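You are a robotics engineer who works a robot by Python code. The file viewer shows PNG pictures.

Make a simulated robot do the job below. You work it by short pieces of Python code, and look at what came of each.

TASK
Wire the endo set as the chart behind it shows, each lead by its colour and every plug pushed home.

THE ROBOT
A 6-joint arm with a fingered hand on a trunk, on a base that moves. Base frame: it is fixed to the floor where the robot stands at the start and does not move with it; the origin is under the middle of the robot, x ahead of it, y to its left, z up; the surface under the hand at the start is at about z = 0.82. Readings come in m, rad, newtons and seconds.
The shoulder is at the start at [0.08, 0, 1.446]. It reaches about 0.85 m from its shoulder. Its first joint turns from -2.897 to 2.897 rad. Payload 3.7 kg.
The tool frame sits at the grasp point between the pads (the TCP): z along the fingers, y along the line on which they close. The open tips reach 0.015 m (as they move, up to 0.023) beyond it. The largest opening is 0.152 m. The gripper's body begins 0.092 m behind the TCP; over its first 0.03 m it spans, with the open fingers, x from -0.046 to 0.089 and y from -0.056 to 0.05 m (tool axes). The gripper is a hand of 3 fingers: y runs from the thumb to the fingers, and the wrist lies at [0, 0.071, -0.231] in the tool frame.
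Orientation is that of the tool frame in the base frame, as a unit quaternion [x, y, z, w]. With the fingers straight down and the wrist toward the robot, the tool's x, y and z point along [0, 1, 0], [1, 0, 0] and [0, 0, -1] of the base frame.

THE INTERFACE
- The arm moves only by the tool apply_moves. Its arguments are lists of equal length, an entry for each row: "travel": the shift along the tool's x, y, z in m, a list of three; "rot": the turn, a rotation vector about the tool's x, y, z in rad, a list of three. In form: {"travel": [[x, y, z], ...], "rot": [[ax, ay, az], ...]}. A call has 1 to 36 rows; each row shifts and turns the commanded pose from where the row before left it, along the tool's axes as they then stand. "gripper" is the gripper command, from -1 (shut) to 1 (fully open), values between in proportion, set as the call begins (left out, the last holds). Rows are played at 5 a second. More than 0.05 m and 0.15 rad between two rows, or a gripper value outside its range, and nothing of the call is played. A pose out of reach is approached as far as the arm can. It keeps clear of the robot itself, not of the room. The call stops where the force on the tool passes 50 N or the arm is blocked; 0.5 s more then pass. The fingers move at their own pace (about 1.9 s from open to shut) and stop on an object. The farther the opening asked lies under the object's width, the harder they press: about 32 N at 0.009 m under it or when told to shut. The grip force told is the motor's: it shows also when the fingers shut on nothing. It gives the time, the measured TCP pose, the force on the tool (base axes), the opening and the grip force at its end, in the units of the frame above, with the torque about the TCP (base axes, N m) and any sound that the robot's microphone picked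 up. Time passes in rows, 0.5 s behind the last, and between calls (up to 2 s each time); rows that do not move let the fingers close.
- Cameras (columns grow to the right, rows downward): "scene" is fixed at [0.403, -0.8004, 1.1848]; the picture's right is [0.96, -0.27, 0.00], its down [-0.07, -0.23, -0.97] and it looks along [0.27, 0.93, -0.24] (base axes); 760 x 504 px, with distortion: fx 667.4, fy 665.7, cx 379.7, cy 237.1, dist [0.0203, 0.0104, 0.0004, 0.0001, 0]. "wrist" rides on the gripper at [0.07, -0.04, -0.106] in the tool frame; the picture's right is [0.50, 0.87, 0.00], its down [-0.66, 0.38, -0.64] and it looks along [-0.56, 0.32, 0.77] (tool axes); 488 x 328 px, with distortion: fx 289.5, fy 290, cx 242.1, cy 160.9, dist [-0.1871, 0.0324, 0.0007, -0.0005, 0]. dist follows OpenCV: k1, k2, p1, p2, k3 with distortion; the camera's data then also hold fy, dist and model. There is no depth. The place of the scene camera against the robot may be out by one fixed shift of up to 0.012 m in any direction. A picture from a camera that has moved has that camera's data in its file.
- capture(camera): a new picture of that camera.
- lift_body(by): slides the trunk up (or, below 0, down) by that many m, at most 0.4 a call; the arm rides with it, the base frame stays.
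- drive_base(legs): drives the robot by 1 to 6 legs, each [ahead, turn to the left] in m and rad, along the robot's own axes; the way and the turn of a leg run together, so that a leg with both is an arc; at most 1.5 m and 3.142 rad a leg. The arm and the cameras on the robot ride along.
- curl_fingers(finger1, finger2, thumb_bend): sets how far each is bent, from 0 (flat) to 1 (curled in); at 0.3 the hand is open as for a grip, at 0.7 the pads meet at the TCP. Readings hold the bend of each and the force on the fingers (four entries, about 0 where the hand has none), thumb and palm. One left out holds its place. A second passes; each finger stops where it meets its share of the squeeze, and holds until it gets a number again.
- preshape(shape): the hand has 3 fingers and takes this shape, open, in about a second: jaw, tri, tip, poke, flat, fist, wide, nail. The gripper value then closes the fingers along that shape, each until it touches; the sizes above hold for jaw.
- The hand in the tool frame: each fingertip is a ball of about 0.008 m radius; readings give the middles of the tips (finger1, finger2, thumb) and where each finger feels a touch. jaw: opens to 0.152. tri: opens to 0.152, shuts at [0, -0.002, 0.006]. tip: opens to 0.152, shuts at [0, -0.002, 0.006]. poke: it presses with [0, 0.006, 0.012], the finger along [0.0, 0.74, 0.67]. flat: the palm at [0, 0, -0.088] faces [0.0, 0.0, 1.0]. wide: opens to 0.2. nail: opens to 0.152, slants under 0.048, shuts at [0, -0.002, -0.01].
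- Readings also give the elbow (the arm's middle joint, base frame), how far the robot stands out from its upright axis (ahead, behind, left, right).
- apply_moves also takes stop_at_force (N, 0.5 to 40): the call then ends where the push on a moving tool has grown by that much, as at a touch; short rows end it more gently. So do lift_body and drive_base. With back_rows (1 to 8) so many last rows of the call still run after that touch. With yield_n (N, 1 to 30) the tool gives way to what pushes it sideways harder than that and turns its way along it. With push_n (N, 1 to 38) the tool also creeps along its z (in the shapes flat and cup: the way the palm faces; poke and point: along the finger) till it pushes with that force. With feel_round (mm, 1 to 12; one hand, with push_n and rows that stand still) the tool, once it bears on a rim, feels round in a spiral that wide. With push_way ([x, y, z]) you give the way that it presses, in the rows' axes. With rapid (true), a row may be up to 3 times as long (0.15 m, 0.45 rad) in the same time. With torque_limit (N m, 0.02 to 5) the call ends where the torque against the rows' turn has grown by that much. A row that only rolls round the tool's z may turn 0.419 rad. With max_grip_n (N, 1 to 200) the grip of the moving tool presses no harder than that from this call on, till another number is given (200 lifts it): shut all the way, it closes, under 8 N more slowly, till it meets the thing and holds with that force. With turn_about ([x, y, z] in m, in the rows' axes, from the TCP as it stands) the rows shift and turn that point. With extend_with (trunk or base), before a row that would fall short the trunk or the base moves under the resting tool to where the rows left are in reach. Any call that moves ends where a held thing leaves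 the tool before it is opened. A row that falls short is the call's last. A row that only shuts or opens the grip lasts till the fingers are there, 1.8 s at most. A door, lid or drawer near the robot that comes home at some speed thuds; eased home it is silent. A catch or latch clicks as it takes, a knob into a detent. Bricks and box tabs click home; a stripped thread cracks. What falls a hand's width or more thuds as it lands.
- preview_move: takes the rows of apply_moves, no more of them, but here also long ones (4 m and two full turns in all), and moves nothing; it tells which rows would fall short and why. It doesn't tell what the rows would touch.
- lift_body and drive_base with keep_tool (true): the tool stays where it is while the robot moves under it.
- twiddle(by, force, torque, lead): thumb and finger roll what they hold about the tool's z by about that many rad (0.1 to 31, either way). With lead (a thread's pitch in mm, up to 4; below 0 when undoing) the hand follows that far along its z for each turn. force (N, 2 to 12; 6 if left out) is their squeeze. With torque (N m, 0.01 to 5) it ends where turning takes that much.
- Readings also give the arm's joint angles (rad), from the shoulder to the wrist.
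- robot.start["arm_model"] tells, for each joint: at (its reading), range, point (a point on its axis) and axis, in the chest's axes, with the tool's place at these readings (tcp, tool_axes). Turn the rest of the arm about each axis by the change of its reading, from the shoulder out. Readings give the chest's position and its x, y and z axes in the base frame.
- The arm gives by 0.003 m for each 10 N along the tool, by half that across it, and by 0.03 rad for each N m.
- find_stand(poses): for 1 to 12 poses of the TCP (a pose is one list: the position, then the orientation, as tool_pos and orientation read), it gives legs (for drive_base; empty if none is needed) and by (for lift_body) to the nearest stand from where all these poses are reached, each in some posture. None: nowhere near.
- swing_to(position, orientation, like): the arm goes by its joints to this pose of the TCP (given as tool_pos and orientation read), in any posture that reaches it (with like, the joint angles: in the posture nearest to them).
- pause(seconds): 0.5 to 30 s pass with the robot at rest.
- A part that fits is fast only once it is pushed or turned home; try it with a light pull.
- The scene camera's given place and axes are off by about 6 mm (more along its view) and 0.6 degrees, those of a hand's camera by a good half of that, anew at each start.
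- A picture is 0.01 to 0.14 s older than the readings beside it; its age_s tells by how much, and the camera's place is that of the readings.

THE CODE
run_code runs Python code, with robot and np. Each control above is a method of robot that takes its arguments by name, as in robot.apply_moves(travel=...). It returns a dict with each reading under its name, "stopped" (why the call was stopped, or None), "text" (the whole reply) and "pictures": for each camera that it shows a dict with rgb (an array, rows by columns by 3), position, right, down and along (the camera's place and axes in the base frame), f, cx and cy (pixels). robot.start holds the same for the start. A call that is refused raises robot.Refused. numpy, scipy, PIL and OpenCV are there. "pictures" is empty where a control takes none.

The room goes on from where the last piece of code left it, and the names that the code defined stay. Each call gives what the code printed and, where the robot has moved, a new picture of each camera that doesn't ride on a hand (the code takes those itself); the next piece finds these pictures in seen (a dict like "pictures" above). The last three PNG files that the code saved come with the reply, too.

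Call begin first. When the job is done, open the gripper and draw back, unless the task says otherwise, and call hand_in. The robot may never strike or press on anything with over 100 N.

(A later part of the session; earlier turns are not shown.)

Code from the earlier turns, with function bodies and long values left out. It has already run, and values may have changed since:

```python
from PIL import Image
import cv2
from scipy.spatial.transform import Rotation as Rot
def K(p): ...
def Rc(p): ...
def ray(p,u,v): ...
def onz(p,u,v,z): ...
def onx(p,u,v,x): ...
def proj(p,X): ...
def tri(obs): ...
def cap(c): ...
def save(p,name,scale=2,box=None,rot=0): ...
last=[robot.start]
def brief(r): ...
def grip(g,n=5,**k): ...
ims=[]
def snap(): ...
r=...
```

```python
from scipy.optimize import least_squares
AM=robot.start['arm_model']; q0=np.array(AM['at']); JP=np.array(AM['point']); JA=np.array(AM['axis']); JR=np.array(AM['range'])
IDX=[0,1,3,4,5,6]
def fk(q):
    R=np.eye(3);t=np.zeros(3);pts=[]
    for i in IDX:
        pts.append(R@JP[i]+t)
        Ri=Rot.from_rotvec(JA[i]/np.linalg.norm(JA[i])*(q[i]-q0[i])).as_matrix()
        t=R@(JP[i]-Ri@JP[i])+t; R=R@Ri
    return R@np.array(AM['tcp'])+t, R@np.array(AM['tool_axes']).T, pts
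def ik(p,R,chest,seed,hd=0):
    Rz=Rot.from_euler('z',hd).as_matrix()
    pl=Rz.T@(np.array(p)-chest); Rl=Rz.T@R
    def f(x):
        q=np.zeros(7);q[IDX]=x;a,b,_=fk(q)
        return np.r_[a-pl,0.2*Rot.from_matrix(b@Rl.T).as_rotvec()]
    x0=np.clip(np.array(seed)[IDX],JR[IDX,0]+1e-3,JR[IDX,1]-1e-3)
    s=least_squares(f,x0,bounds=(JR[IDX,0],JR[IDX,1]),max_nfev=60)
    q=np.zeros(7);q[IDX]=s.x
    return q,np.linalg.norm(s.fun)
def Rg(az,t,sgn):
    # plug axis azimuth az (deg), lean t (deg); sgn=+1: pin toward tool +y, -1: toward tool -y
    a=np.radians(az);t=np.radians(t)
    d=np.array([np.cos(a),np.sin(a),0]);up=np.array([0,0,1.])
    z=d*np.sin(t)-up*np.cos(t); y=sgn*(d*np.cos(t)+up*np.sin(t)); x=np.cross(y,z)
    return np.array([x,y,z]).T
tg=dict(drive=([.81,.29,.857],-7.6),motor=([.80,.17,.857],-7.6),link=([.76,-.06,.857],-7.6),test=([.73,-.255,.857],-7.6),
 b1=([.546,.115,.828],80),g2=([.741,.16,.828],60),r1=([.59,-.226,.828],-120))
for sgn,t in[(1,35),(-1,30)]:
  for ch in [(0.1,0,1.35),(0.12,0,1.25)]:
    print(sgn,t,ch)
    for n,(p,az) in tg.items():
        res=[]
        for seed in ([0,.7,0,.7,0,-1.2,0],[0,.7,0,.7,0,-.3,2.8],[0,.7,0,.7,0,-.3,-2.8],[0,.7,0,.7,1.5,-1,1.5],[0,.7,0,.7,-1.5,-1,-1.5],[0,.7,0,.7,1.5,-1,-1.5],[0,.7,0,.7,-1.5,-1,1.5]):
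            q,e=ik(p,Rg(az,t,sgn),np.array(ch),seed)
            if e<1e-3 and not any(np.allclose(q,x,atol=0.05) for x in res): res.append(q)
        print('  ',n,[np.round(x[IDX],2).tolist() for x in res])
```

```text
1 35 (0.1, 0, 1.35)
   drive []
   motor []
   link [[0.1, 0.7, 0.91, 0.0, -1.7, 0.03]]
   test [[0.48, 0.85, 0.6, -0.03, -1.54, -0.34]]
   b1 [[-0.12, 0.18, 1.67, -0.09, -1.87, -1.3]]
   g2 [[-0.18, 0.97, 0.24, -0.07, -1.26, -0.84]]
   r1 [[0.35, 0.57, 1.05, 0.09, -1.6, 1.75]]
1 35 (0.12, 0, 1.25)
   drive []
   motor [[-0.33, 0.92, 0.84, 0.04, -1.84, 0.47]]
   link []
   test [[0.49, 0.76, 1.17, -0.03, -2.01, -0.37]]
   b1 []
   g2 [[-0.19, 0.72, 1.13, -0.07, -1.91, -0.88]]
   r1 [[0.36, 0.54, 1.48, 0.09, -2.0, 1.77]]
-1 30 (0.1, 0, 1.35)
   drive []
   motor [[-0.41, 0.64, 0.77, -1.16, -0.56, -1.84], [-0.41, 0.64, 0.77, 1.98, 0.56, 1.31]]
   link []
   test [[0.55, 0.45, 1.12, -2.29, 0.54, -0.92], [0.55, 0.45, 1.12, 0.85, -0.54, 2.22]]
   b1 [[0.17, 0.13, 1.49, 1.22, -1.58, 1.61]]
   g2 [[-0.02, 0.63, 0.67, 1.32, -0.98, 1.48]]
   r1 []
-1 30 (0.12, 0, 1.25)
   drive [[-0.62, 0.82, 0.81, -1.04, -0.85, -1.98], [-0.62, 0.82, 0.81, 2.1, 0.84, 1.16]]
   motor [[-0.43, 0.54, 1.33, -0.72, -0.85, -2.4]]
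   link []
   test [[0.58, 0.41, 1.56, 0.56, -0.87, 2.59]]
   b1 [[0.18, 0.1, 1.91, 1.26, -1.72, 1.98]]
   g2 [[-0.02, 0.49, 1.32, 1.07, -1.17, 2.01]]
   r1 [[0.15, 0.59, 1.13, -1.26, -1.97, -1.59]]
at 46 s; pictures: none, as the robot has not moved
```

```python
from scipy.spatial.transform import Slerp
def pose(r=None):
    r=r or last[0]
    return np.array(r['tool_pos']),Rot.from_quat(r['orientation']).as_matrix()
def rows(p0,R0,p1,R1,step=0.025,astep=0.09,nmin=1):
    dv=Rot.from_matrix(R0.T@R1).as_rotvec()
    n=max(nmin,int(np.ceil(np.linalg.norm(p1-p0)/step)),int(np.ceil(np.linalg.norm(dv)/astep)))
    tr=[];ro=[];R=R0
    for i in range(n):
        tr.append((R.T@((p1-p0)/n)).tolist()); ro.append((dv/n).tolist()); R=R@Rot.from_rotvec(dv/n).as_matrix()
    return tr,ro
def go(p,R=None,step=0.025,astep=0.09,quiet=False,prev=True,**k):
    p0,R0=pose(); p=np.array(p,float); R=R0 if R is None else R
    tr,ro=rows(p0,R0,p,R,step,astep)
    for i in range(0,len(tr),36):
        r=robot.apply_moves(travel=tr[i:i+36],rot=ro[i:i+36],**k); last[0]=r
        if r['stopped']: break
    p2,R2=pose()
    if not quiet or r['stopped']:
        print('go: stop',r['stopped'],'pos',p2,'err mm',np.round((p2-p)*1e3,1),'deg',np.round(np.degrees(Rot.from_matrix(R2@R.T).as_rotvec()),2),'F',r['force'],'q',r['joint angles'])
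    return r
def prev(p,R):
    p0,R0=pose(); tr,ro=rows(p0,R0,np.array(p,float),R,0.05,0.15)
    r=robot.preview_move(travel=tr,rot=ro); print(r['text']); return r
def curl(f1=None,f2=None,th=None,show=True):
    k={}
    if f1 is not None:k['finger1']=f1
    if f2 is not None:k['finger2']=f2
    if th is not None:k['thumb_bend']=th
    r=robot.curl_fingers(**k); last[0]=r
    if show: print('curl',r['bend'],r['fingertips'],r['finger forces'],'F',r['force'],r['stopped'])
    return r
def wait(s=0.5):
    r=robot.pause(seconds=s); last[0]=r; return r
curl(th=0.3); curl(0.3,0.3)
prev([0.56,0.029,1.0],Rg(0,35,1))
go([0.56,0.029,1.0],Rg(0,35,1))
curl(0.05,0.05,0.05)
V=[]
V.append(cap('wrist')); save(V[-1],'a',2.5)
print(last[0]['text'])
```

```text
curl [0.6, 0.6, 0.57] [[0.0244, 0.014, 0.0058], [-0.0237, 0.0144, 0.0053], [0.0004, -0.0634, 0.0135]] [0.0, 0.0, 0.1, 0.1, 0.0, 0.0] F [0.0, 0.2, 0.4] None
curl [0.31, 0.31, 0.31] [[0.0718, 0.0412, 0.0065], [-0.0724, 0.0424, 0.0071], [0.0, -0.0852, 0.0059]] [0.0, 0.0, 0.0, 0.1, 0.0, 0.0] F [0.1, 0.5, 0.6] None
would fall short: row 1, 2, 3, 4, 5 (row 1: joint 5 at its end (1 is at the shoulder); short by 0.016 m and 0.122 rad; no clear posture reaches the last pose from here; it does with the base -0.1 m ahead and 0.0 to the left; it does with the tool turned by [0.157, -0.192, 0.105] rad about the base axes; with extend_with the robot looks for a place from which the rows are in reach)
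fingertips at the last pose, as now bent (base frame): [[0.597, 0.101, 1.017], [0.598, -0.043, 1.019], [0.494, 0.029, 0.946]]
go: stop None pos [0.5389 0.028  0.9225] err mm [-21.1  -1.  -77.5] deg [ 0. 35.  0.] F [-0.3, 0.5, 0.3] q [-0.054, 0.892, 0.0, 0.403, 0.038, -1.991, 0.056]
curl [0.05, 0.06, 0.06] [[0.098, 0.0565, -0.0102], [-0.0969, 0.0559, -0.0109], [0.0002, -0.1121, -0.0114]] [0.1, 0.0, 0.0, 0.0, 0.0, 0.0] F [-0.1, -0.1, 0.7] None
time_s: 50.0
tool_pos: [0.539, 0.0279, 0.9226]
orientation: [0.707, 0.707, 0.0, 0.0]
force: [-0.1, -0.1, 0.7]
mean force: [0.05, 0.07, 0.14]
wrist_torque: [0.01, 0.02, 0.0]
grip_width: 0.1801
grasp_force: 0.0
shape: fingers
bend: [0.05, 0.06, 0.06]
finger forces: [0.1, 0.0, 0.0, 0.0, 0.0, 0.0]
fingertips: [[0.098, 0.0565, -0.0102], [-0.0969, 0.0559, -0.0109], [0.0002, -0.1121, -0.0114]]
joint angles: [-0.054, 0.892, 0.0, 0.403, 0.038, -1.991, 0.056]
elbow: [0.3659, 0.0128, 1.256]
trunk travel left (down, up): [-0.806, 0.034]
robot x, y, heading: [-0.0026, -0.0031, -0.0]
stands out: [0.661, 0.268, 0.304, 0.304]
chest position: [-0.0, 0.0001, 1.4448]
chest axes: [[1.0, 0.0, 0.0], [0.0, 1.0, 0.0], [0.0, 0.0, 1.0]]
at 50 s; pictures: scene, a.png
```

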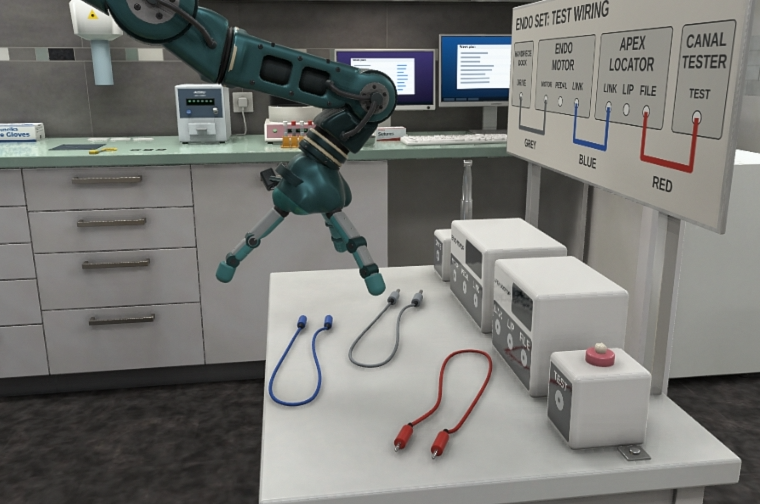

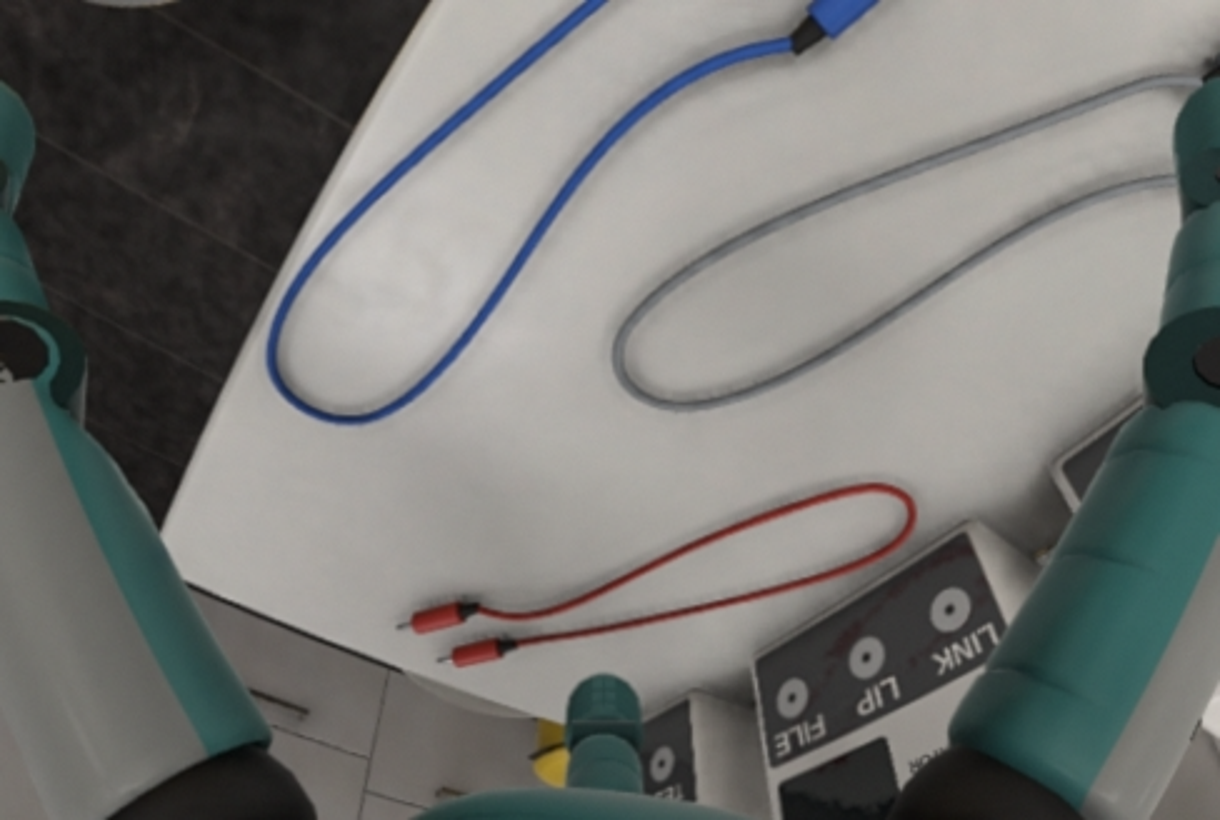

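```python
def iks(p,R,ch,hd=0,seeds=None):
    best=None
    for seed in seeds or ([0,.7,0,.7,0,-1.5,0],[0,.7,0,.7,0,-1.5,1.8],[0,.7,0,.7,0,-1.5,-1.8]):
        q,e=ik(p,R,np.array(ch),seed,hd)
        if e<5e-4: return q
    return None
for t in (22,30):
  print('t',t)
  for cz in (1.2,1.25,1.3,1.35,1.4,1.44,1.475):
    s=''
    for z in (0.83,0.87):
        ok=[x for x in np.arange(0.3,0.85,0.02) if iks([x,0,z],Rg(0,t,1),(0,0,cz),seeds=[[0,.7,0,.7,0,-1.5,0]]) is not None]
        s+=f' z{z}: '+(f'{min(ok):.2f}-{max(ok):.2f}' if ok else 'none')
    print(cz,s)
```

```text
t 22
1.2  z0.83: none z0.87: 0.70-0.70
1.25  z0.83: 0.66-0.68 z0.87: 0.68-0.68
1.3  z0.83: 0.64-0.66 z0.87: 0.66-0.66
1.35  z0.83: 0.58-0.64 z0.87: 0.62-0.64
1.4  z0.83: 0.48-0.60 z0.87: 0.56-0.62
1.44  z0.83: 0.30-0.58 z0.87: 0.48-0.60
1.475  z0.83: 0.30-0.54 z0.87: 0.30-0.58
t 30
1.2  z0.83: 0.70-0.72 z0.87: 0.72-0.72
1.25  z0.83: 0.66-0.70 z0.87: 0.70-0.72
1.3  z0.83: 0.62-0.68 z0.87: 0.66-0.70
1.35  z0.83: 0.54-0.66 z0.87: 0.60-0.68
1.4  z0.83: 0.30-0.64 z0.87: 0.30-0.66
1.44  z0.83: 0.30-0.60 z0.87: 0.30-0.64
1.475  z0.83: 0.30-0.58 z0.87: 0.30-0.60
at 50 s; pictures: none, as the robot has not moved
```

```python
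CAMP=np.array([0.07,-0.04,-0.106]); CAMR=(pose()[1].T@Rc(V[-1])); print(CAMR, pose()[1].T@(V[-1]['position']-pose()[0]))
ch=np.array(last[0]['chest position'])
best=[]
for q2 in np.arange(-0.4,1.0,0.1):
  for q4 in np.arange(0.5,2.2,0.1):
    for q5 in np.arange(-1.9,-0.3,0.1):
      q=np.array([0,q2,0,q4,0,q5,0.])
      p,R,pts=fk(q)
      ax=R@np.array([0,-.643,.766])
      if not(0.45<ax[0]<0.8 and ax[2]<0): continue
      for q6 in np.arange(-1.5,1.5,0.25):
        q[6]=q6;p,R,pts=fk(q);p=p+ch
        c=p+R@CAMP; al=R@CAMR[:,2]
        d=np.array([0.33,0.0,0.1])-c; d/=np.linalg.norm(d)
        if p[2]>1.0 and p[0]>0.36 and c[0]<0.46: best.append((-(al@d),q.copy(),p,c))
best.sort(key=lambda x:x[0])
for b in best[:5]: print(b)
```

```text
[[ 0.5007 -0.6626 -0.5572]
 [ 0.8656  0.384   0.3213]
 [ 0.0011 -0.6432  0.7658]] [ 0.0702 -0.0417 -0.1041]
(np.float64(-0.49037282116554604), array([ 0.  , -0.3 ,  0.  ,  2.1 ,  0.  , -1.  ,  1.25]), array([ 0.4553, -0.0891,  1.0003]), array([0.4401, 0.0267, 1.0643]))
(np.float64(-0.4803789316737134), array([ 0.  , -0.4 ,  0.  ,  2.1 ,  0.  , -0.8 ,  1.25]), array([ 0.4357, -0.0891,  1.001 ]), array([0.4142, 0.0267, 1.0631]))
(np.float64(-0.47492299048996006), array([ 0.  , -0.3 ,  0.  ,  2.1 ,  0.  , -0.9 ,  1.25]), array([ 0.4678, -0.0891,  1.0189]), array([0.4462, 0.0267, 1.0811]))
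(np.float64(-0.37160453628742957), array([ 0. , -0.2,  0. ,  2.1,  0. , -1.3,  1. ]), array([ 0.4728, -0.079 ,  1.0003]), array([0.446 , 0.0419, 1.0492]))
(np.float64(-0.34758479889677535), array([ 0. , -0.2,  0. ,  2.1,  0. , -1.2,  1. ]), array([ 0.4874, -0.079 ,  1.0177]), array([0.4559, 0.0419, 1.0637]))
at 50 s; pictures: none, as the robot has not moved
```

```python
CAMP=pose()[1].T@(V[-1]['position']-pose()[0])
best=[]
for q2 in np.arange(-0.4,1.0,0.1):
  for q4 in np.arange(0.5,2.2,0.1):
    for q5 in np.arange(-1.9,-0.3,0.1):
      q=np.array([0,q2,0,q4,0,q5,0.])
      p,R,pts=fk(q)
      ax=R@np.array([0,-.643,.766])
      if not(0.3<ax[0]<0.9 and ax[2]<0) or not(0.95<p[2]+ch[2]<1.15): continue
      for q6 in [2.0,2.25,2.5]:
        q[6]=q6;p,R,pts=fk(q);p=p+ch
        c=p+R@CAMP; al=R@CAMR[:,2]
        d=np.array([0.33,0.0,0.1])-c; d/=np.linalg.norm(d)
        if p[2]>1.0 and c[0]<0.48: best.append((-(al@d),q.copy(),p,c,al))
best.sort(key=lambda x:x[0])
for b in best[:5]: print(b)
o,d=ray(V[-1],50,1); print(o,d,onz(V[-1],50,2,0.0),onz(V[-1],50,2,0.2),onz(V[-1],50,2,0.3))
```

```text
[0.4973 0.0981 1.0267] [-0.4296 -0.36   -0.8281] [-0.0344 -0.3518  0.    ] [ 0.0691 -0.2642  0.2   ] [ 0.1209 -0.2204  0.3   ]
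at 50 s; pictures: none, as the robot has not moved
```

```python
def path_ok(p0,R0,p1,R1,ch,q,hd=0,n=8):
    dv=Rot.from_matrix(R0.T@R1).as_rotvec(); out=[]
    for s in np.linspace(0,1,n+1)[1:]:
        q,e=ik(p0+(p1-p0)*s,R0@Rot.from_rotvec(dv*s).as_matrix(),ch,q,hd)
        out.append(e)
    return max(out),q
p0,R0=pose()
for az in(-90,-120):
  for p in([0.5,0,0.95],[0.45,0,0.95],[0.42,0,0.95],[0.45,0,1.0]):
    print(az,p,iks(p,Rg(az,0,1),ch))
prev([0.5389,0.028,0.9225],Rg(-60,0,1))
prev([0.5389,0.028,0.9225],Rg(-120,10,1))
```

```text
-90 [0.5, 0, 0.95] [ 0.1669  0.3977  0.      1.4458  0.7295 -1.8851  1.624 ]
-90 [0.45, 0, 0.95] [ 0.189   0.252   0.      1.6711  0.7502 -1.9581  1.6647]
-90 [0.42, 0, 0.95] [ 0.2052  0.1684  0.      1.7891  0.7615 -1.9934  1.6783]
-90 [0.45, 0, 1.0] None
-120 [0.5, 0, 0.95] [ 0.1581  0.289   0.      1.6163  0.6443 -1.6052  2.0601]
-120 [0.45, 0, 0.95] [ 0.1812  0.1485  0.      1.8159  0.6537 -1.6654  2.0786]
-120 [0.42, 0, 0.95] [ 0.1986  0.0656  0.      1.9221  0.6608 -1.6935  2.0802]
-120 [0.45, 0, 1.0] [ 0.1812  0.1988  0.      1.9485  0.6727 -1.8097  2.1928]
every row is in reach
fingertips at the last pose, as now bent (base frame): [[0.652, 0.03, 0.935], [0.483, -0.068, 0.934], [0.483, 0.126, 0.934]]
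every row is in reach
fingertips at the last pose, as now bent (base frame): [[0.597, -0.066, 0.944], [0.428, 0.032, 0.943], [0.595, 0.126, 0.915]]
at 50 s; pictures: scene
```

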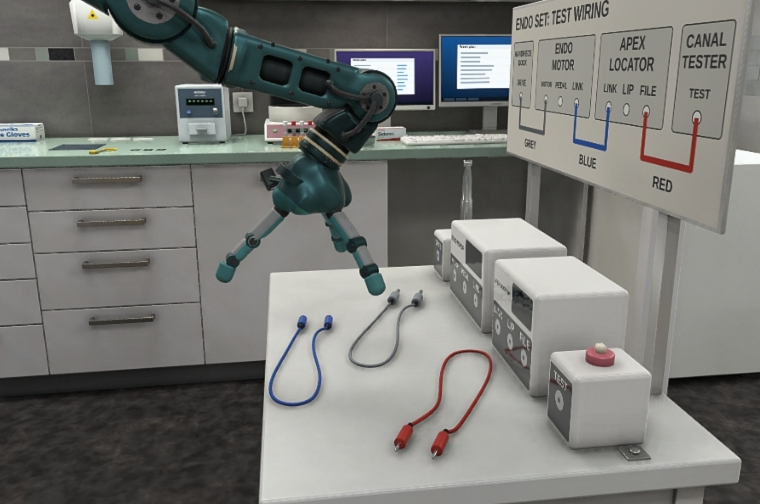

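```python
def goc(p,R=None,**k):
    p0,R0=pose(); R=R0 if R is None else R
    tr,ro=rows(p0,R0,np.array(p,float),R,0.05,0.15)
    r=robot.preview_move(travel=tr,rot=ro)
    if not r['text'].startswith('every row'):
        print(r['text']); raise RuntimeError('not in reach')
    return go(p,R,**k)
CAL=[]  # (reading, scene pic)
def calshot():
    r=wait(0.5); CAL.append((r,cap('scene')))
calshot()
goc([0.5389,0.028,0.9225],Rg(-60,0,1)); V.append(cap('wrist')); save(V[-1],'a',2); calshot()
goc([0.47,0.0,0.93],Rg(-110,0,1))
goc([0.40,0.0,0.93],Rg(-120,0,1)); V.append(cap('wrist')); save(V[-1],'b',2); calshot()
```

```text
go: stop None pos [0.5391 0.0281 0.9237] err mm [0.2 0.1 1.2] deg [-0.03  0.11  0.27] F [0.4, 0.5, -1.0] q [0.065, 0.654, 0.0, 0.89, 0.602, -1.916, 1.08]
go: stop None pos [0.4679 0.0018 0.9294] err mm [-2.1  1.8 -0.6] deg [ 0.07 -0.25 -0.15] F [0.8, -0.7, 0.2] q [0.176, 0.22, 0.0, 1.637, 0.691, -1.676, 1.887]
go: stop None pos [ 0.4036 -0.0008  0.929 ] err mm [ 3.6 -0.8 -1. ] deg [-0.11  0.03 -0.27] F [0.5, 0.0, 0.6] q [0.208, 0.005, 0.0, 1.911, 0.656, -1.641, 2.032]
at 58 s; pictures: scene, a.png, b.png
```

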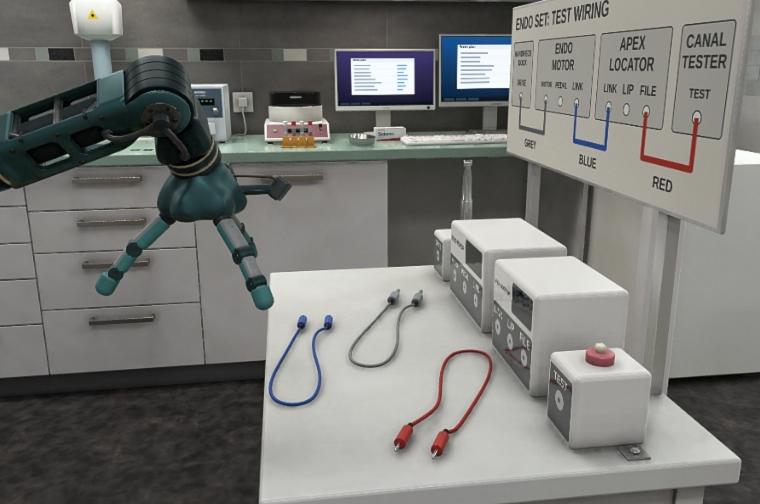

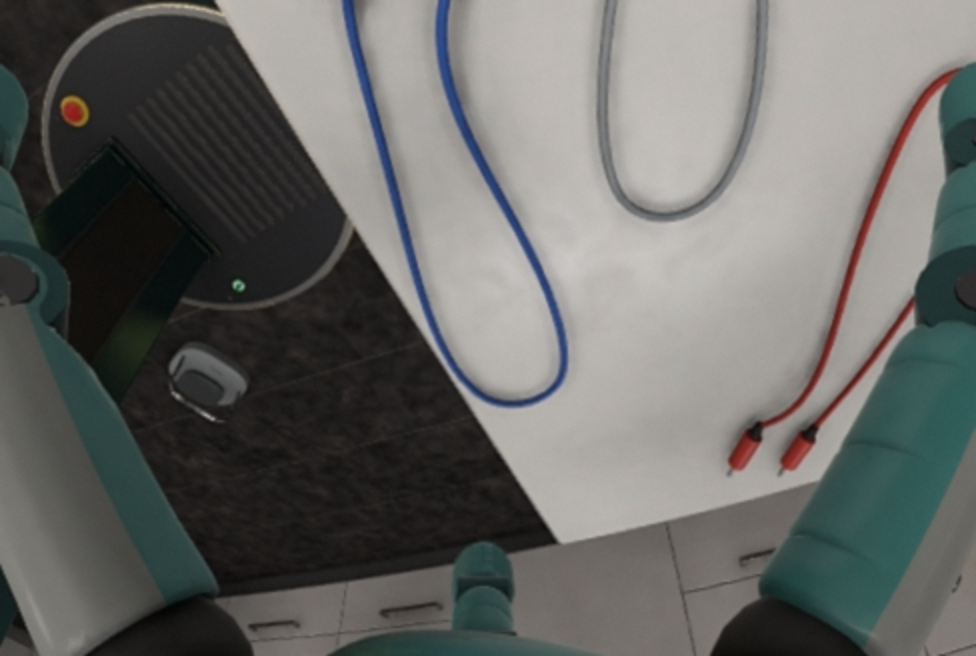

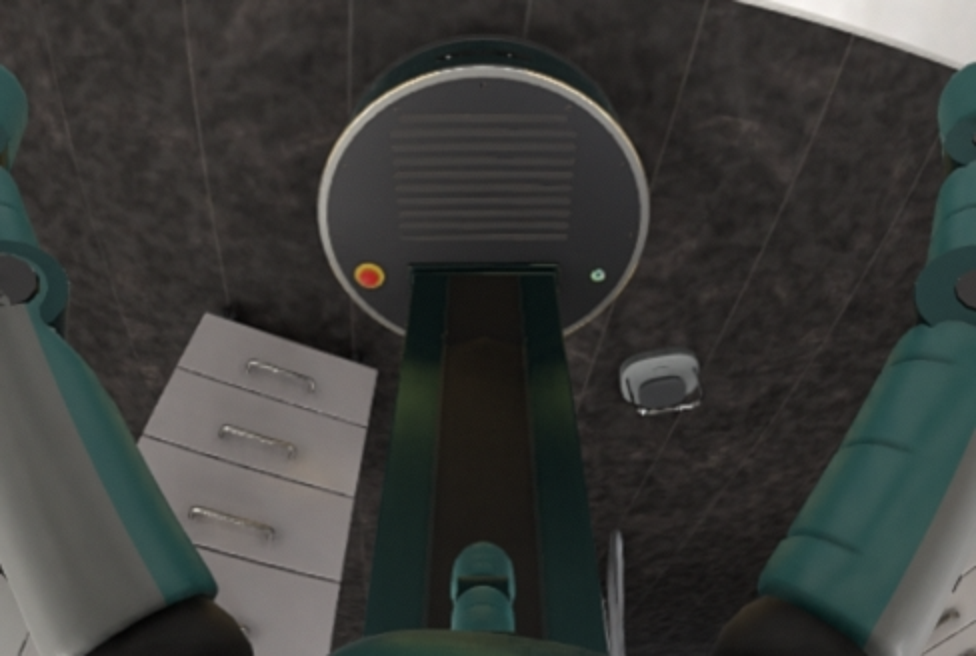

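```python
def goc(p,R=None,settle=True,**k):
    p0,R0=pose(); R=R0 if R is None else R; p=np.array(p,float)
    tr,ro=rows(p0,R0,p,R,0.05,0.15)
    r=robot.preview_move(travel=tr,rot=ro)
    if not r['text'].startswith('every row'):
        print(r['text']); raise RuntimeError('not in reach')
    quiet=k.pop('quiet',False)
    r=go(p,R,quiet=True,**k)
    st=r['stopped']
    if settle: wait(0.6)
    p2,R2=pose()
    if not quiet: print('at',p2,'err mm',np.round((p2-p)*1e3,1),'deg',np.round(np.degrees(Rot.from_matrix(R2@R.T).as_rotvec()),2),'F',last[0]['force'],'q',last[0]['joint angles'],'chest',last[0]['chest position'])
    return r
print(pose()[0])
for az,t,p in[(60,20,[0.42,0,0.9]),(60,10,[0.45,0,0.89]),(80,15,[0.42,0,0.9]),(80,20,[0.42,0,0.92]),(90,10,[0.42,0,0.9])]:
    print(az,t,p,iks(p,Rg(az,t,1),ch))
for az in(-60,0,30): print(az,iks([0.48,0,0.9],Rg(az,25,1),ch))
```

```text
[ 0.4031 -0.0011  0.9287]
60 20 [0.42, 0, 0.9] [ 0.0325  0.1086  0.      1.7147 -0.3338 -1.9725 -1.188 ]
60 10 [0.45, 0, 0.89] [-0.0662  0.2603  0.      1.4636 -0.4722 -1.9899 -1.1176]
80 15 [0.42, 0, 0.9] [-0.0246  0.1309  0.      1.6867 -0.4496 -1.8781 -1.4965]
80 20 [0.42, 0, 0.92] [ 0.0364  0.1295  0.      1.7645 -0.3689 -1.921  -1.5557]
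90 10 [0.42, 0, 0.9] [-0.0865  0.1294  0.      1.6823 -0.5401 -1.822  -1.6188]
-60 [-0.0749  0.2576  0.      1.5034  0.2464 -1.868   1.182 ]
0 None
30 [ 0.0452  0.2186  0.      1.5594 -0.1536 -1.9956 -0.6167]
at 58 s; pictures: none, as the robot has not moved
```

```python
def lift(by,**k):
    r=robot.lift_body(by=by,**k); last[0]=r; wait(0.5); print('lift',r['stopped'],last[0]['tool_pos'],last[0]['chest position']); return r
lift(0.025)
goc([0.5,0,0.93],Rg(-60,15,1))
goc([0.54,0.03,0.92],Rg(-7,24,1)); V.append(cap('wrist')); calshot()
goc([0.53,0.05,0.92],Rg(55,22,1)); V.append(cap('wrist')); save(V[-1],'a',2.5); calshot()
goc([0.40,0.03,0.91],Rg(75,12,1)); V.append(cap('wrist')); save(V[-1],'b',2.5); calshot()
```

```text
lift None [0.4027, -0.0007, 0.9536] [-0.0011, -0.0003, 1.4697]
at [0.5017 0.001  0.9296] err mm [ 1.7  1.  -0.4] deg [-0.14  0.06  0.05] F [0.4, -0.3, -0.4] q [0.016, 0.386, 0.0, 1.332, 0.394, -1.923, 1.133] chest [-0.0008, -0.0002, 1.4697]
at [0.5409 0.029  0.9208] err mm [ 0.9 -1.   0.8] deg [-0.15  0.13 -0.08] F [0.0, -0.1, -0.2] q [-0.077, 0.412, 0.0, 1.248, 0.059, -1.936, 0.211] chest [-0.0009, -0.0002, 1.4697]
at [0.5275 0.0504 0.9178] err mm [-2.5  0.4 -2.2] deg [ 0.26 -0.32  0.21] F [-0.5, 1.0, 0.1] q [-0.073, 0.422, 0.0, 1.229, -0.248, -1.836, -0.932] chest [-0.0009, -0.0003, 1.4697]
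at [0.3998 0.0306 0.9127] err mm [-0.2  0.6  2.7] deg [-0.21 -0.15  0.19] F [0.9, 0.2, -0.1] q [-0.155, 0.089, 0.0, 1.684, -0.482, -1.941, -1.295] chest [-0.001, 0.001, 1.4704]
at 74 s; pictures: scene, a.png, b.png
```

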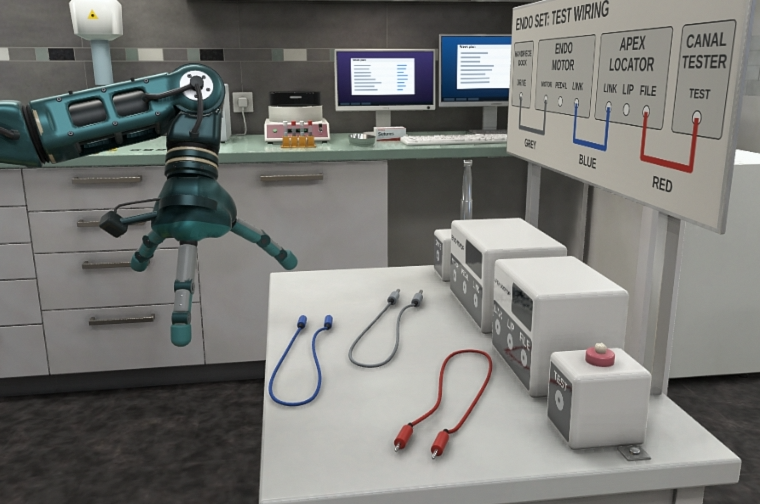

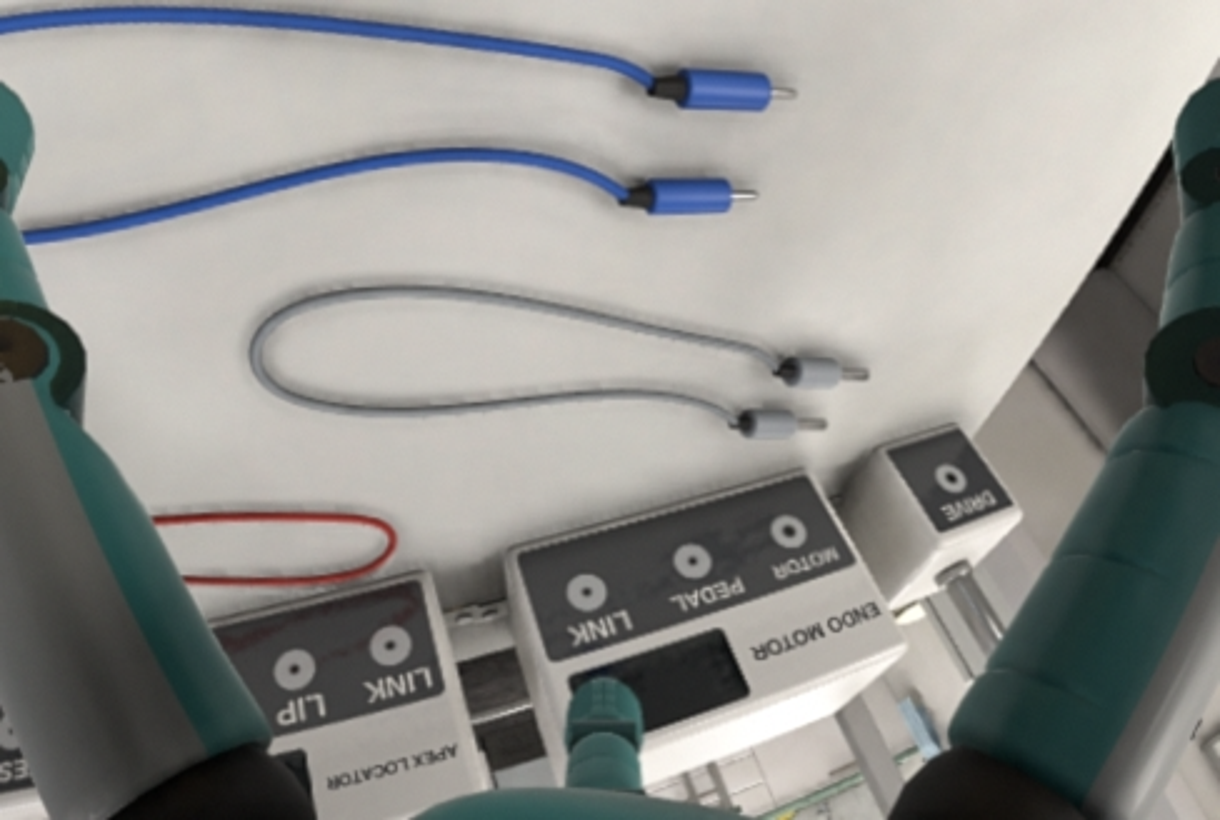

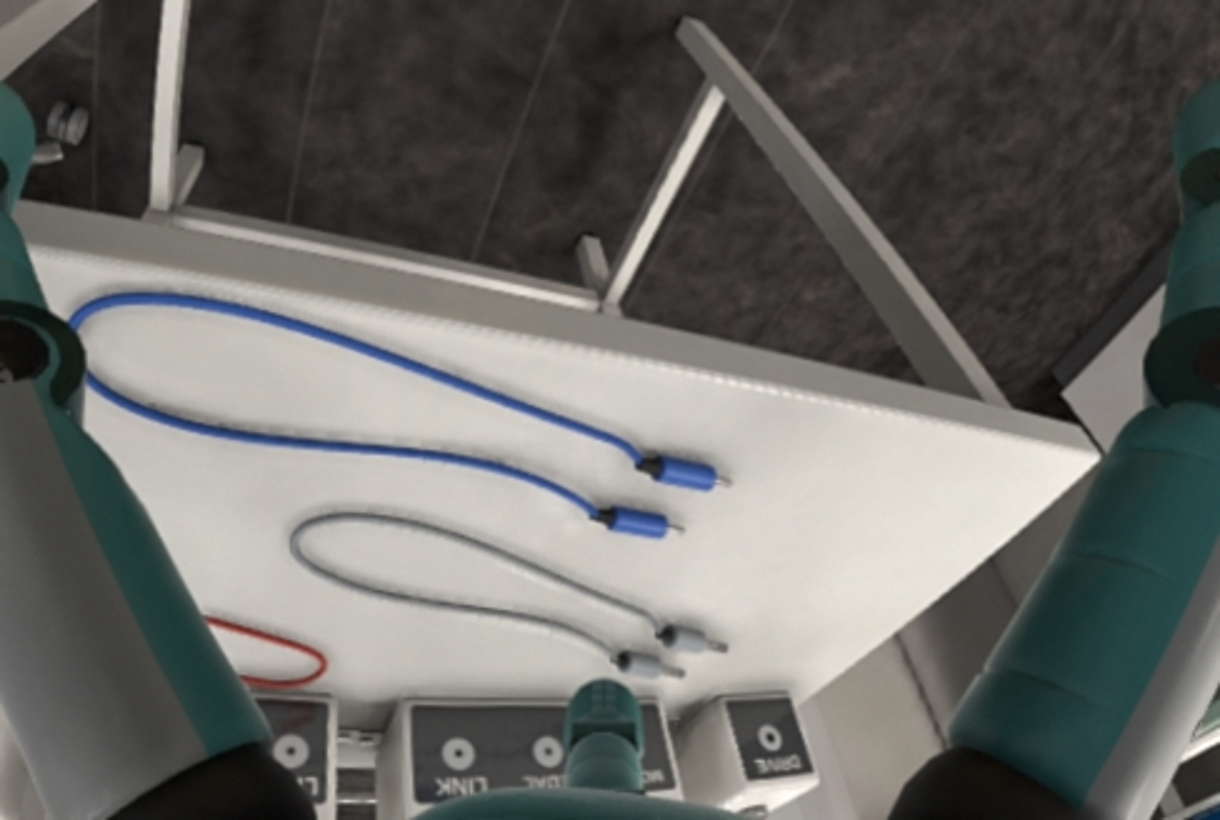

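```python
w=V[-1]
print('leg foot',onz(w,690/2.5,20/2.5,0.0),'rear',onz(w,590/2.5,240/2.5,0),onz(w,192/2.5,150/2.5,0))
curl(0.58,0.58,0.58); wait(0.5); curl(th=1.0); wait(1)
goc([0.38,0.03,0.915],Rg(75,12,1))
tgt=np.array([0.252,0.067]); a=np.arctan2(tgt[1],tgt[0]); d=np.linalg.norm(tgt)
r=robot.drive_base(legs=[[0,a],[d,0],[0,np.radians(-7.6)-a]]); last[0]=r
r=wait(0.5); print(r['text'])
V.append(cap('wrist')); save(V[-1],'a',2.5); calshot()
```

```text
leg foot [0.5414 0.3621 0.    ] rear [0.9233 0.3175 0.    ] [ 0.847  -0.3047  0.    ]
curl [0.49, 0.49, 0.34] [[0.0387, 0.0231, 0.0116], [-0.0402, 0.0237, 0.0113], [-0.0001, -0.0564, 0.0131]] [0.1, 0.1, 0.0, 0.0, 0.0, 0.0] F [0.2, -0.3, -0.3] None
curl [0.57, 0.57, 1.0] [[0.0286, 0.0166, 0.0056], [-0.0293, 0.0162, 0.0063], [-0.0005, 0.0292, -0.0394]] [0.0, 0.0, 0.1, 0.0, 0.1, 0.1] F [0.4, -0.6, 0.4] None
at [0.3804 0.027  0.914 ] err mm [ 0.4 -3.  -1. ] deg [ 0.07  0.21 -0.23] F [0.8, -0.5, -1.2] q [-0.155, 0.038, 0.0, 1.758, -0.482, -1.97, -1.3] chest [-0.0006, 0.0004, 1.4713]
time_s: 84.3
tool_pos: [0.6317, 0.0373, 0.9129]
orientation: [0.202, 0.974, 0.102, 0.019]
force: [0.0, 0.5, -0.7]
mean force: [-0.18, 0.0, 0.26]
wrist_torque: [0.0, 0.01, 0.02]
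grip_width: 0.0402
grasp_force: 0.0
shape: fingers
bend: [0.57, 0.57, 1.0]
finger forces: [0.0, 0.1, 0.0, 0.0, 0.0, 0.0]
fingertips: [[0.0286, 0.0166, 0.0056], [-0.0293, 0.0162, 0.0063], [-0.0001, 0.0293, -0.0405]]
joint angles: [-0.157, 0.038, 0.0, 1.754, -0.482, -1.969, -1.297]
elbow: [0.3774, 0.0521, 1.1314]
trunk travel left (down, up): [-0.831, 0.009]
robot x, y, heading: [0.2546, 0.0642, -0.143]
stands out: [0.452, 0.268, 0.304, 0.304]
chest position: [0.2507, 0.0645, 1.4702]
chest axes: [[0.9897, -0.1431, 0.0], [0.1431, 0.9897, 0.0], [0.0, 0.0, 1.0]]
at 85 s; pictures: scene, a.png
```

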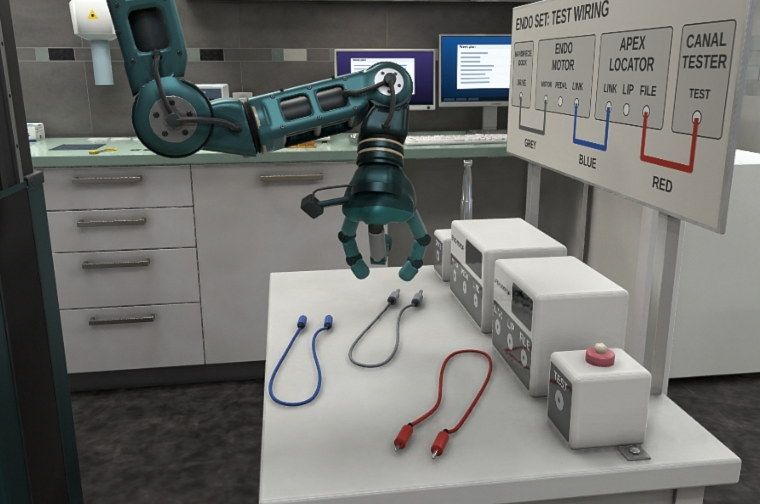

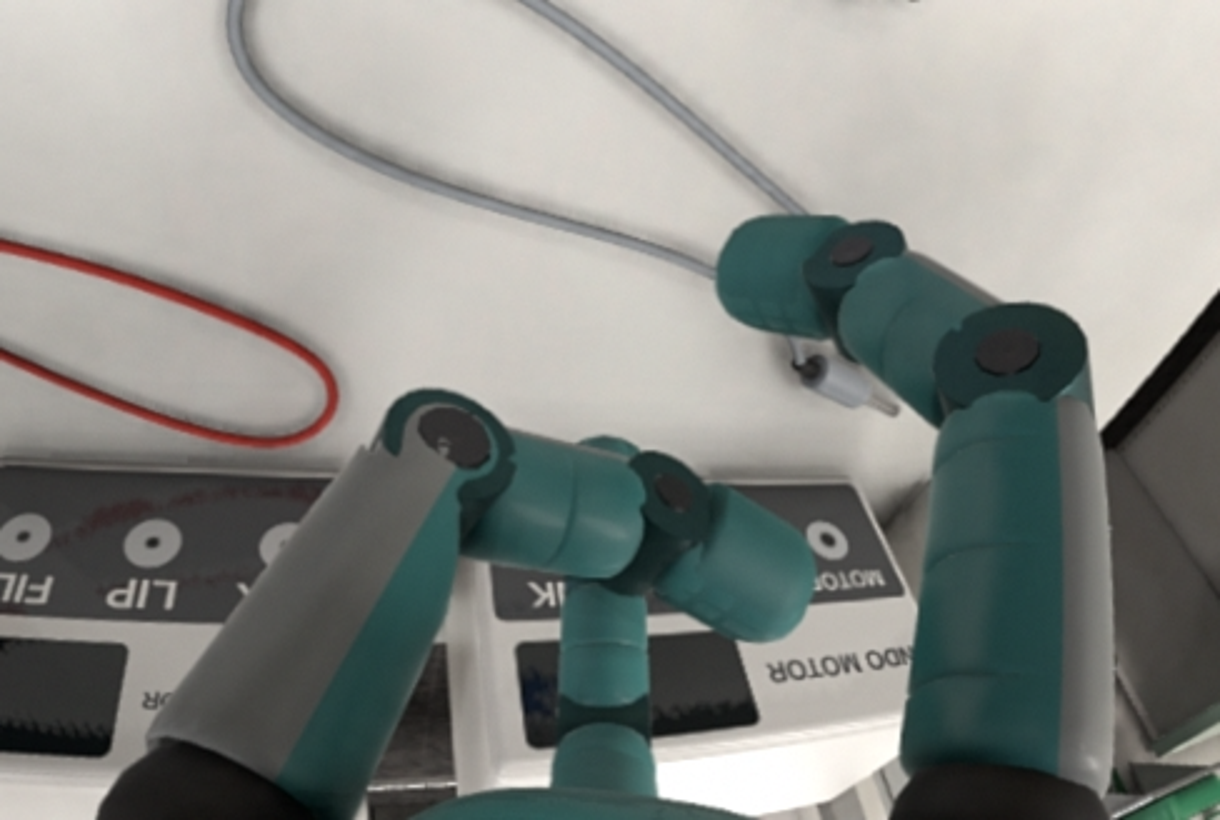

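```python
AZ=-7.6; nv=np.array([np.cos(np.radians(AZ)),np.sin(np.radians(AZ)),0]); lv=np.array([-nv[1],nv[0],0]); up=np.array([0,0,1.])
def NL(n,l,z): return nv*n+lv*l+up*z
def toNL(p): p=np.array(p); return np.array([p@nv,p@lv,p[2]])
def chest(): 
    r=last[0]; return np.array(r['chest position']), np.arctan2(r['chest axes'][0][1],r['chest axes'][0][0])
curl(th=0.6); wait(0.5); curl(0.3,0.3,0.3); wait(0.5)
V2=[]
goc(NL(0.64,0.25,0.89),Rg(52,0,1)); V2.append(cap('wrist')); calshot()
goc(NL(0.66,0.30,0.88),Rg(75,10,1)); V2.append(cap('wrist')); calshot()
save(V2[0],'a',3);save(V2[1],'b',3)
```

```text
curl [0.57, 0.57, 0.59] [[0.0286, 0.0166, 0.0056], [-0.0293, 0.0162, 0.0063], [0.0001, -0.0194, -0.0003]] [0.0, 0.1, 0.0, 0.1, 0.0, 0.0] F [0.2, 0.6, 0.1] None
curl [0.33, 0.33, 0.33] [[0.0685, 0.0386, 0.0061], [-0.0677, 0.039, 0.0071], [0.0003, -0.0775, 0.0078]] [0.0, 0.0, 0.0, 0.0, 0.0, 0.0] F [0.1, 0.3, -0.9] None
would fall short: row 1, 2, 3 (row 1: joint 5 at its end (1 is at the shoulder); short by 0.022 m and 0.052 rad; no clear posture reaches the last pose from here; it does with the tool turned by [0.419, -0.332, 0.0] rad about the base axes; with extend_with the robot looks for a place from which the rows are in reach)
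fingertips at the last pose, as now bent (base frame): [[0.636, 0.242, 0.886], [0.751, 0.151, 0.886], [0.615, 0.097, 0.886]]
Traceback (most recent call last):
  File "code16", line 9, in <module>
    goc(NL(0.64,0.25,0.89),Rg(52,0,1)); V2.append(cap('wrist')); calshot()
    ~~~^^^^^^^^^^^^^^^^^^^^^^^^^^^^^^^
  File "code13", line 7, in goc
    print(r['text']); raise RuntimeError('not in reach')
                      ^^^^^^^^^^^^^^^^^^^^^^^^^^^^^^^^^^
RuntimeError: not in reach
at 88 s; pictures: scene
```

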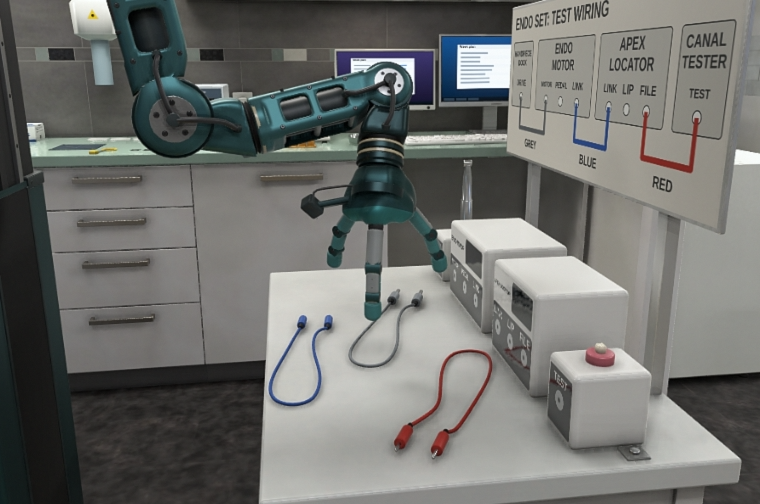

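```python
def feas(p,R,cz=None,seed=None):
    c,h=chest(); 
    if cz: c=np.array([c[0],c[1],cz])
    q=iks(p,R,c,h,seeds=seed)
    return None if q is None else np.round(q[IDX],2)
for a in [(0.64,0.25,0.89,70,18),(0.66,0.30,0.88,90,15),(0.66,0.36,0.89,45,20),(0.65,0.14,0.89,60,22),(0.65,0.0,0.89,50,22),(0.65,-0.12,0.89,60,20),(0.65,-0.12,0.89,30,22)]:
    print(a,feas(NL(*a[:3]),Rg(a[3],a[4],1)))
V2=[]
V2.append(cap('wrist'))
goc(NL(0.64,0.25,0.89),Rg(70,18,1)); V2.append(cap('wrist')); calshot()
goc(NL(0.66,0.30,0.88),Rg(90,15,1)); V2.append(cap('wrist')); calshot()
save(V2[1],'a',3);save(V2[2],'b',3)
```

```text
(0.64, 0.25, 0.89, 70, 18) [-0.45  0.16  1.52 -0.32 -1.9  -0.98]
(0.66, 0.3, 0.88, 90, 15) [-0.57  0.31  1.26 -0.4  -1.75 -1.18]
(0.66, 0.36, 0.89, 45, 20) [-0.66  0.37  1.2  -0.1  -1.91 -0.28]
(0.65, 0.14, 0.89, 60, 22) [-0.09  0.07  1.63 -0.29 -1.83 -1.16]
(0.65, 0.0, 0.89, 50, 22) [ 0.33  0.12  1.57 -0.31 -1.75 -1.39]
(0.65, -0.12, 0.89, 60, 20) [ 0.6   0.3   1.32 -0.34 -1.54 -1.79]
(0.65, -0.12, 0.89, 30, 22) [ 0.62  0.27  1.36 -0.3  -1.71 -1.32]
at [0.6651 0.1633 0.8907] err mm [-2.3  0.1  0.7] deg [-0.09  0.08 -0.29] F [0.0, 0.7, 0.5] q [-0.454, 0.155, 0.0, 1.525, -0.319, -1.909, -0.979] chest [0.2509, 0.0646, 1.4702]
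at [0.696  0.2103 0.8809] err mm [2.1 0.2 0.9] deg [0.17 0.1  0.13] F [0.2, 0.1, 0.3] q [-0.571, 0.318, 0.0, 1.257, -0.4, -1.749, -1.183] chest [0.2506, 0.0635, 1.4712]
at 93 s; pictures: scene, a.png, b.png
```

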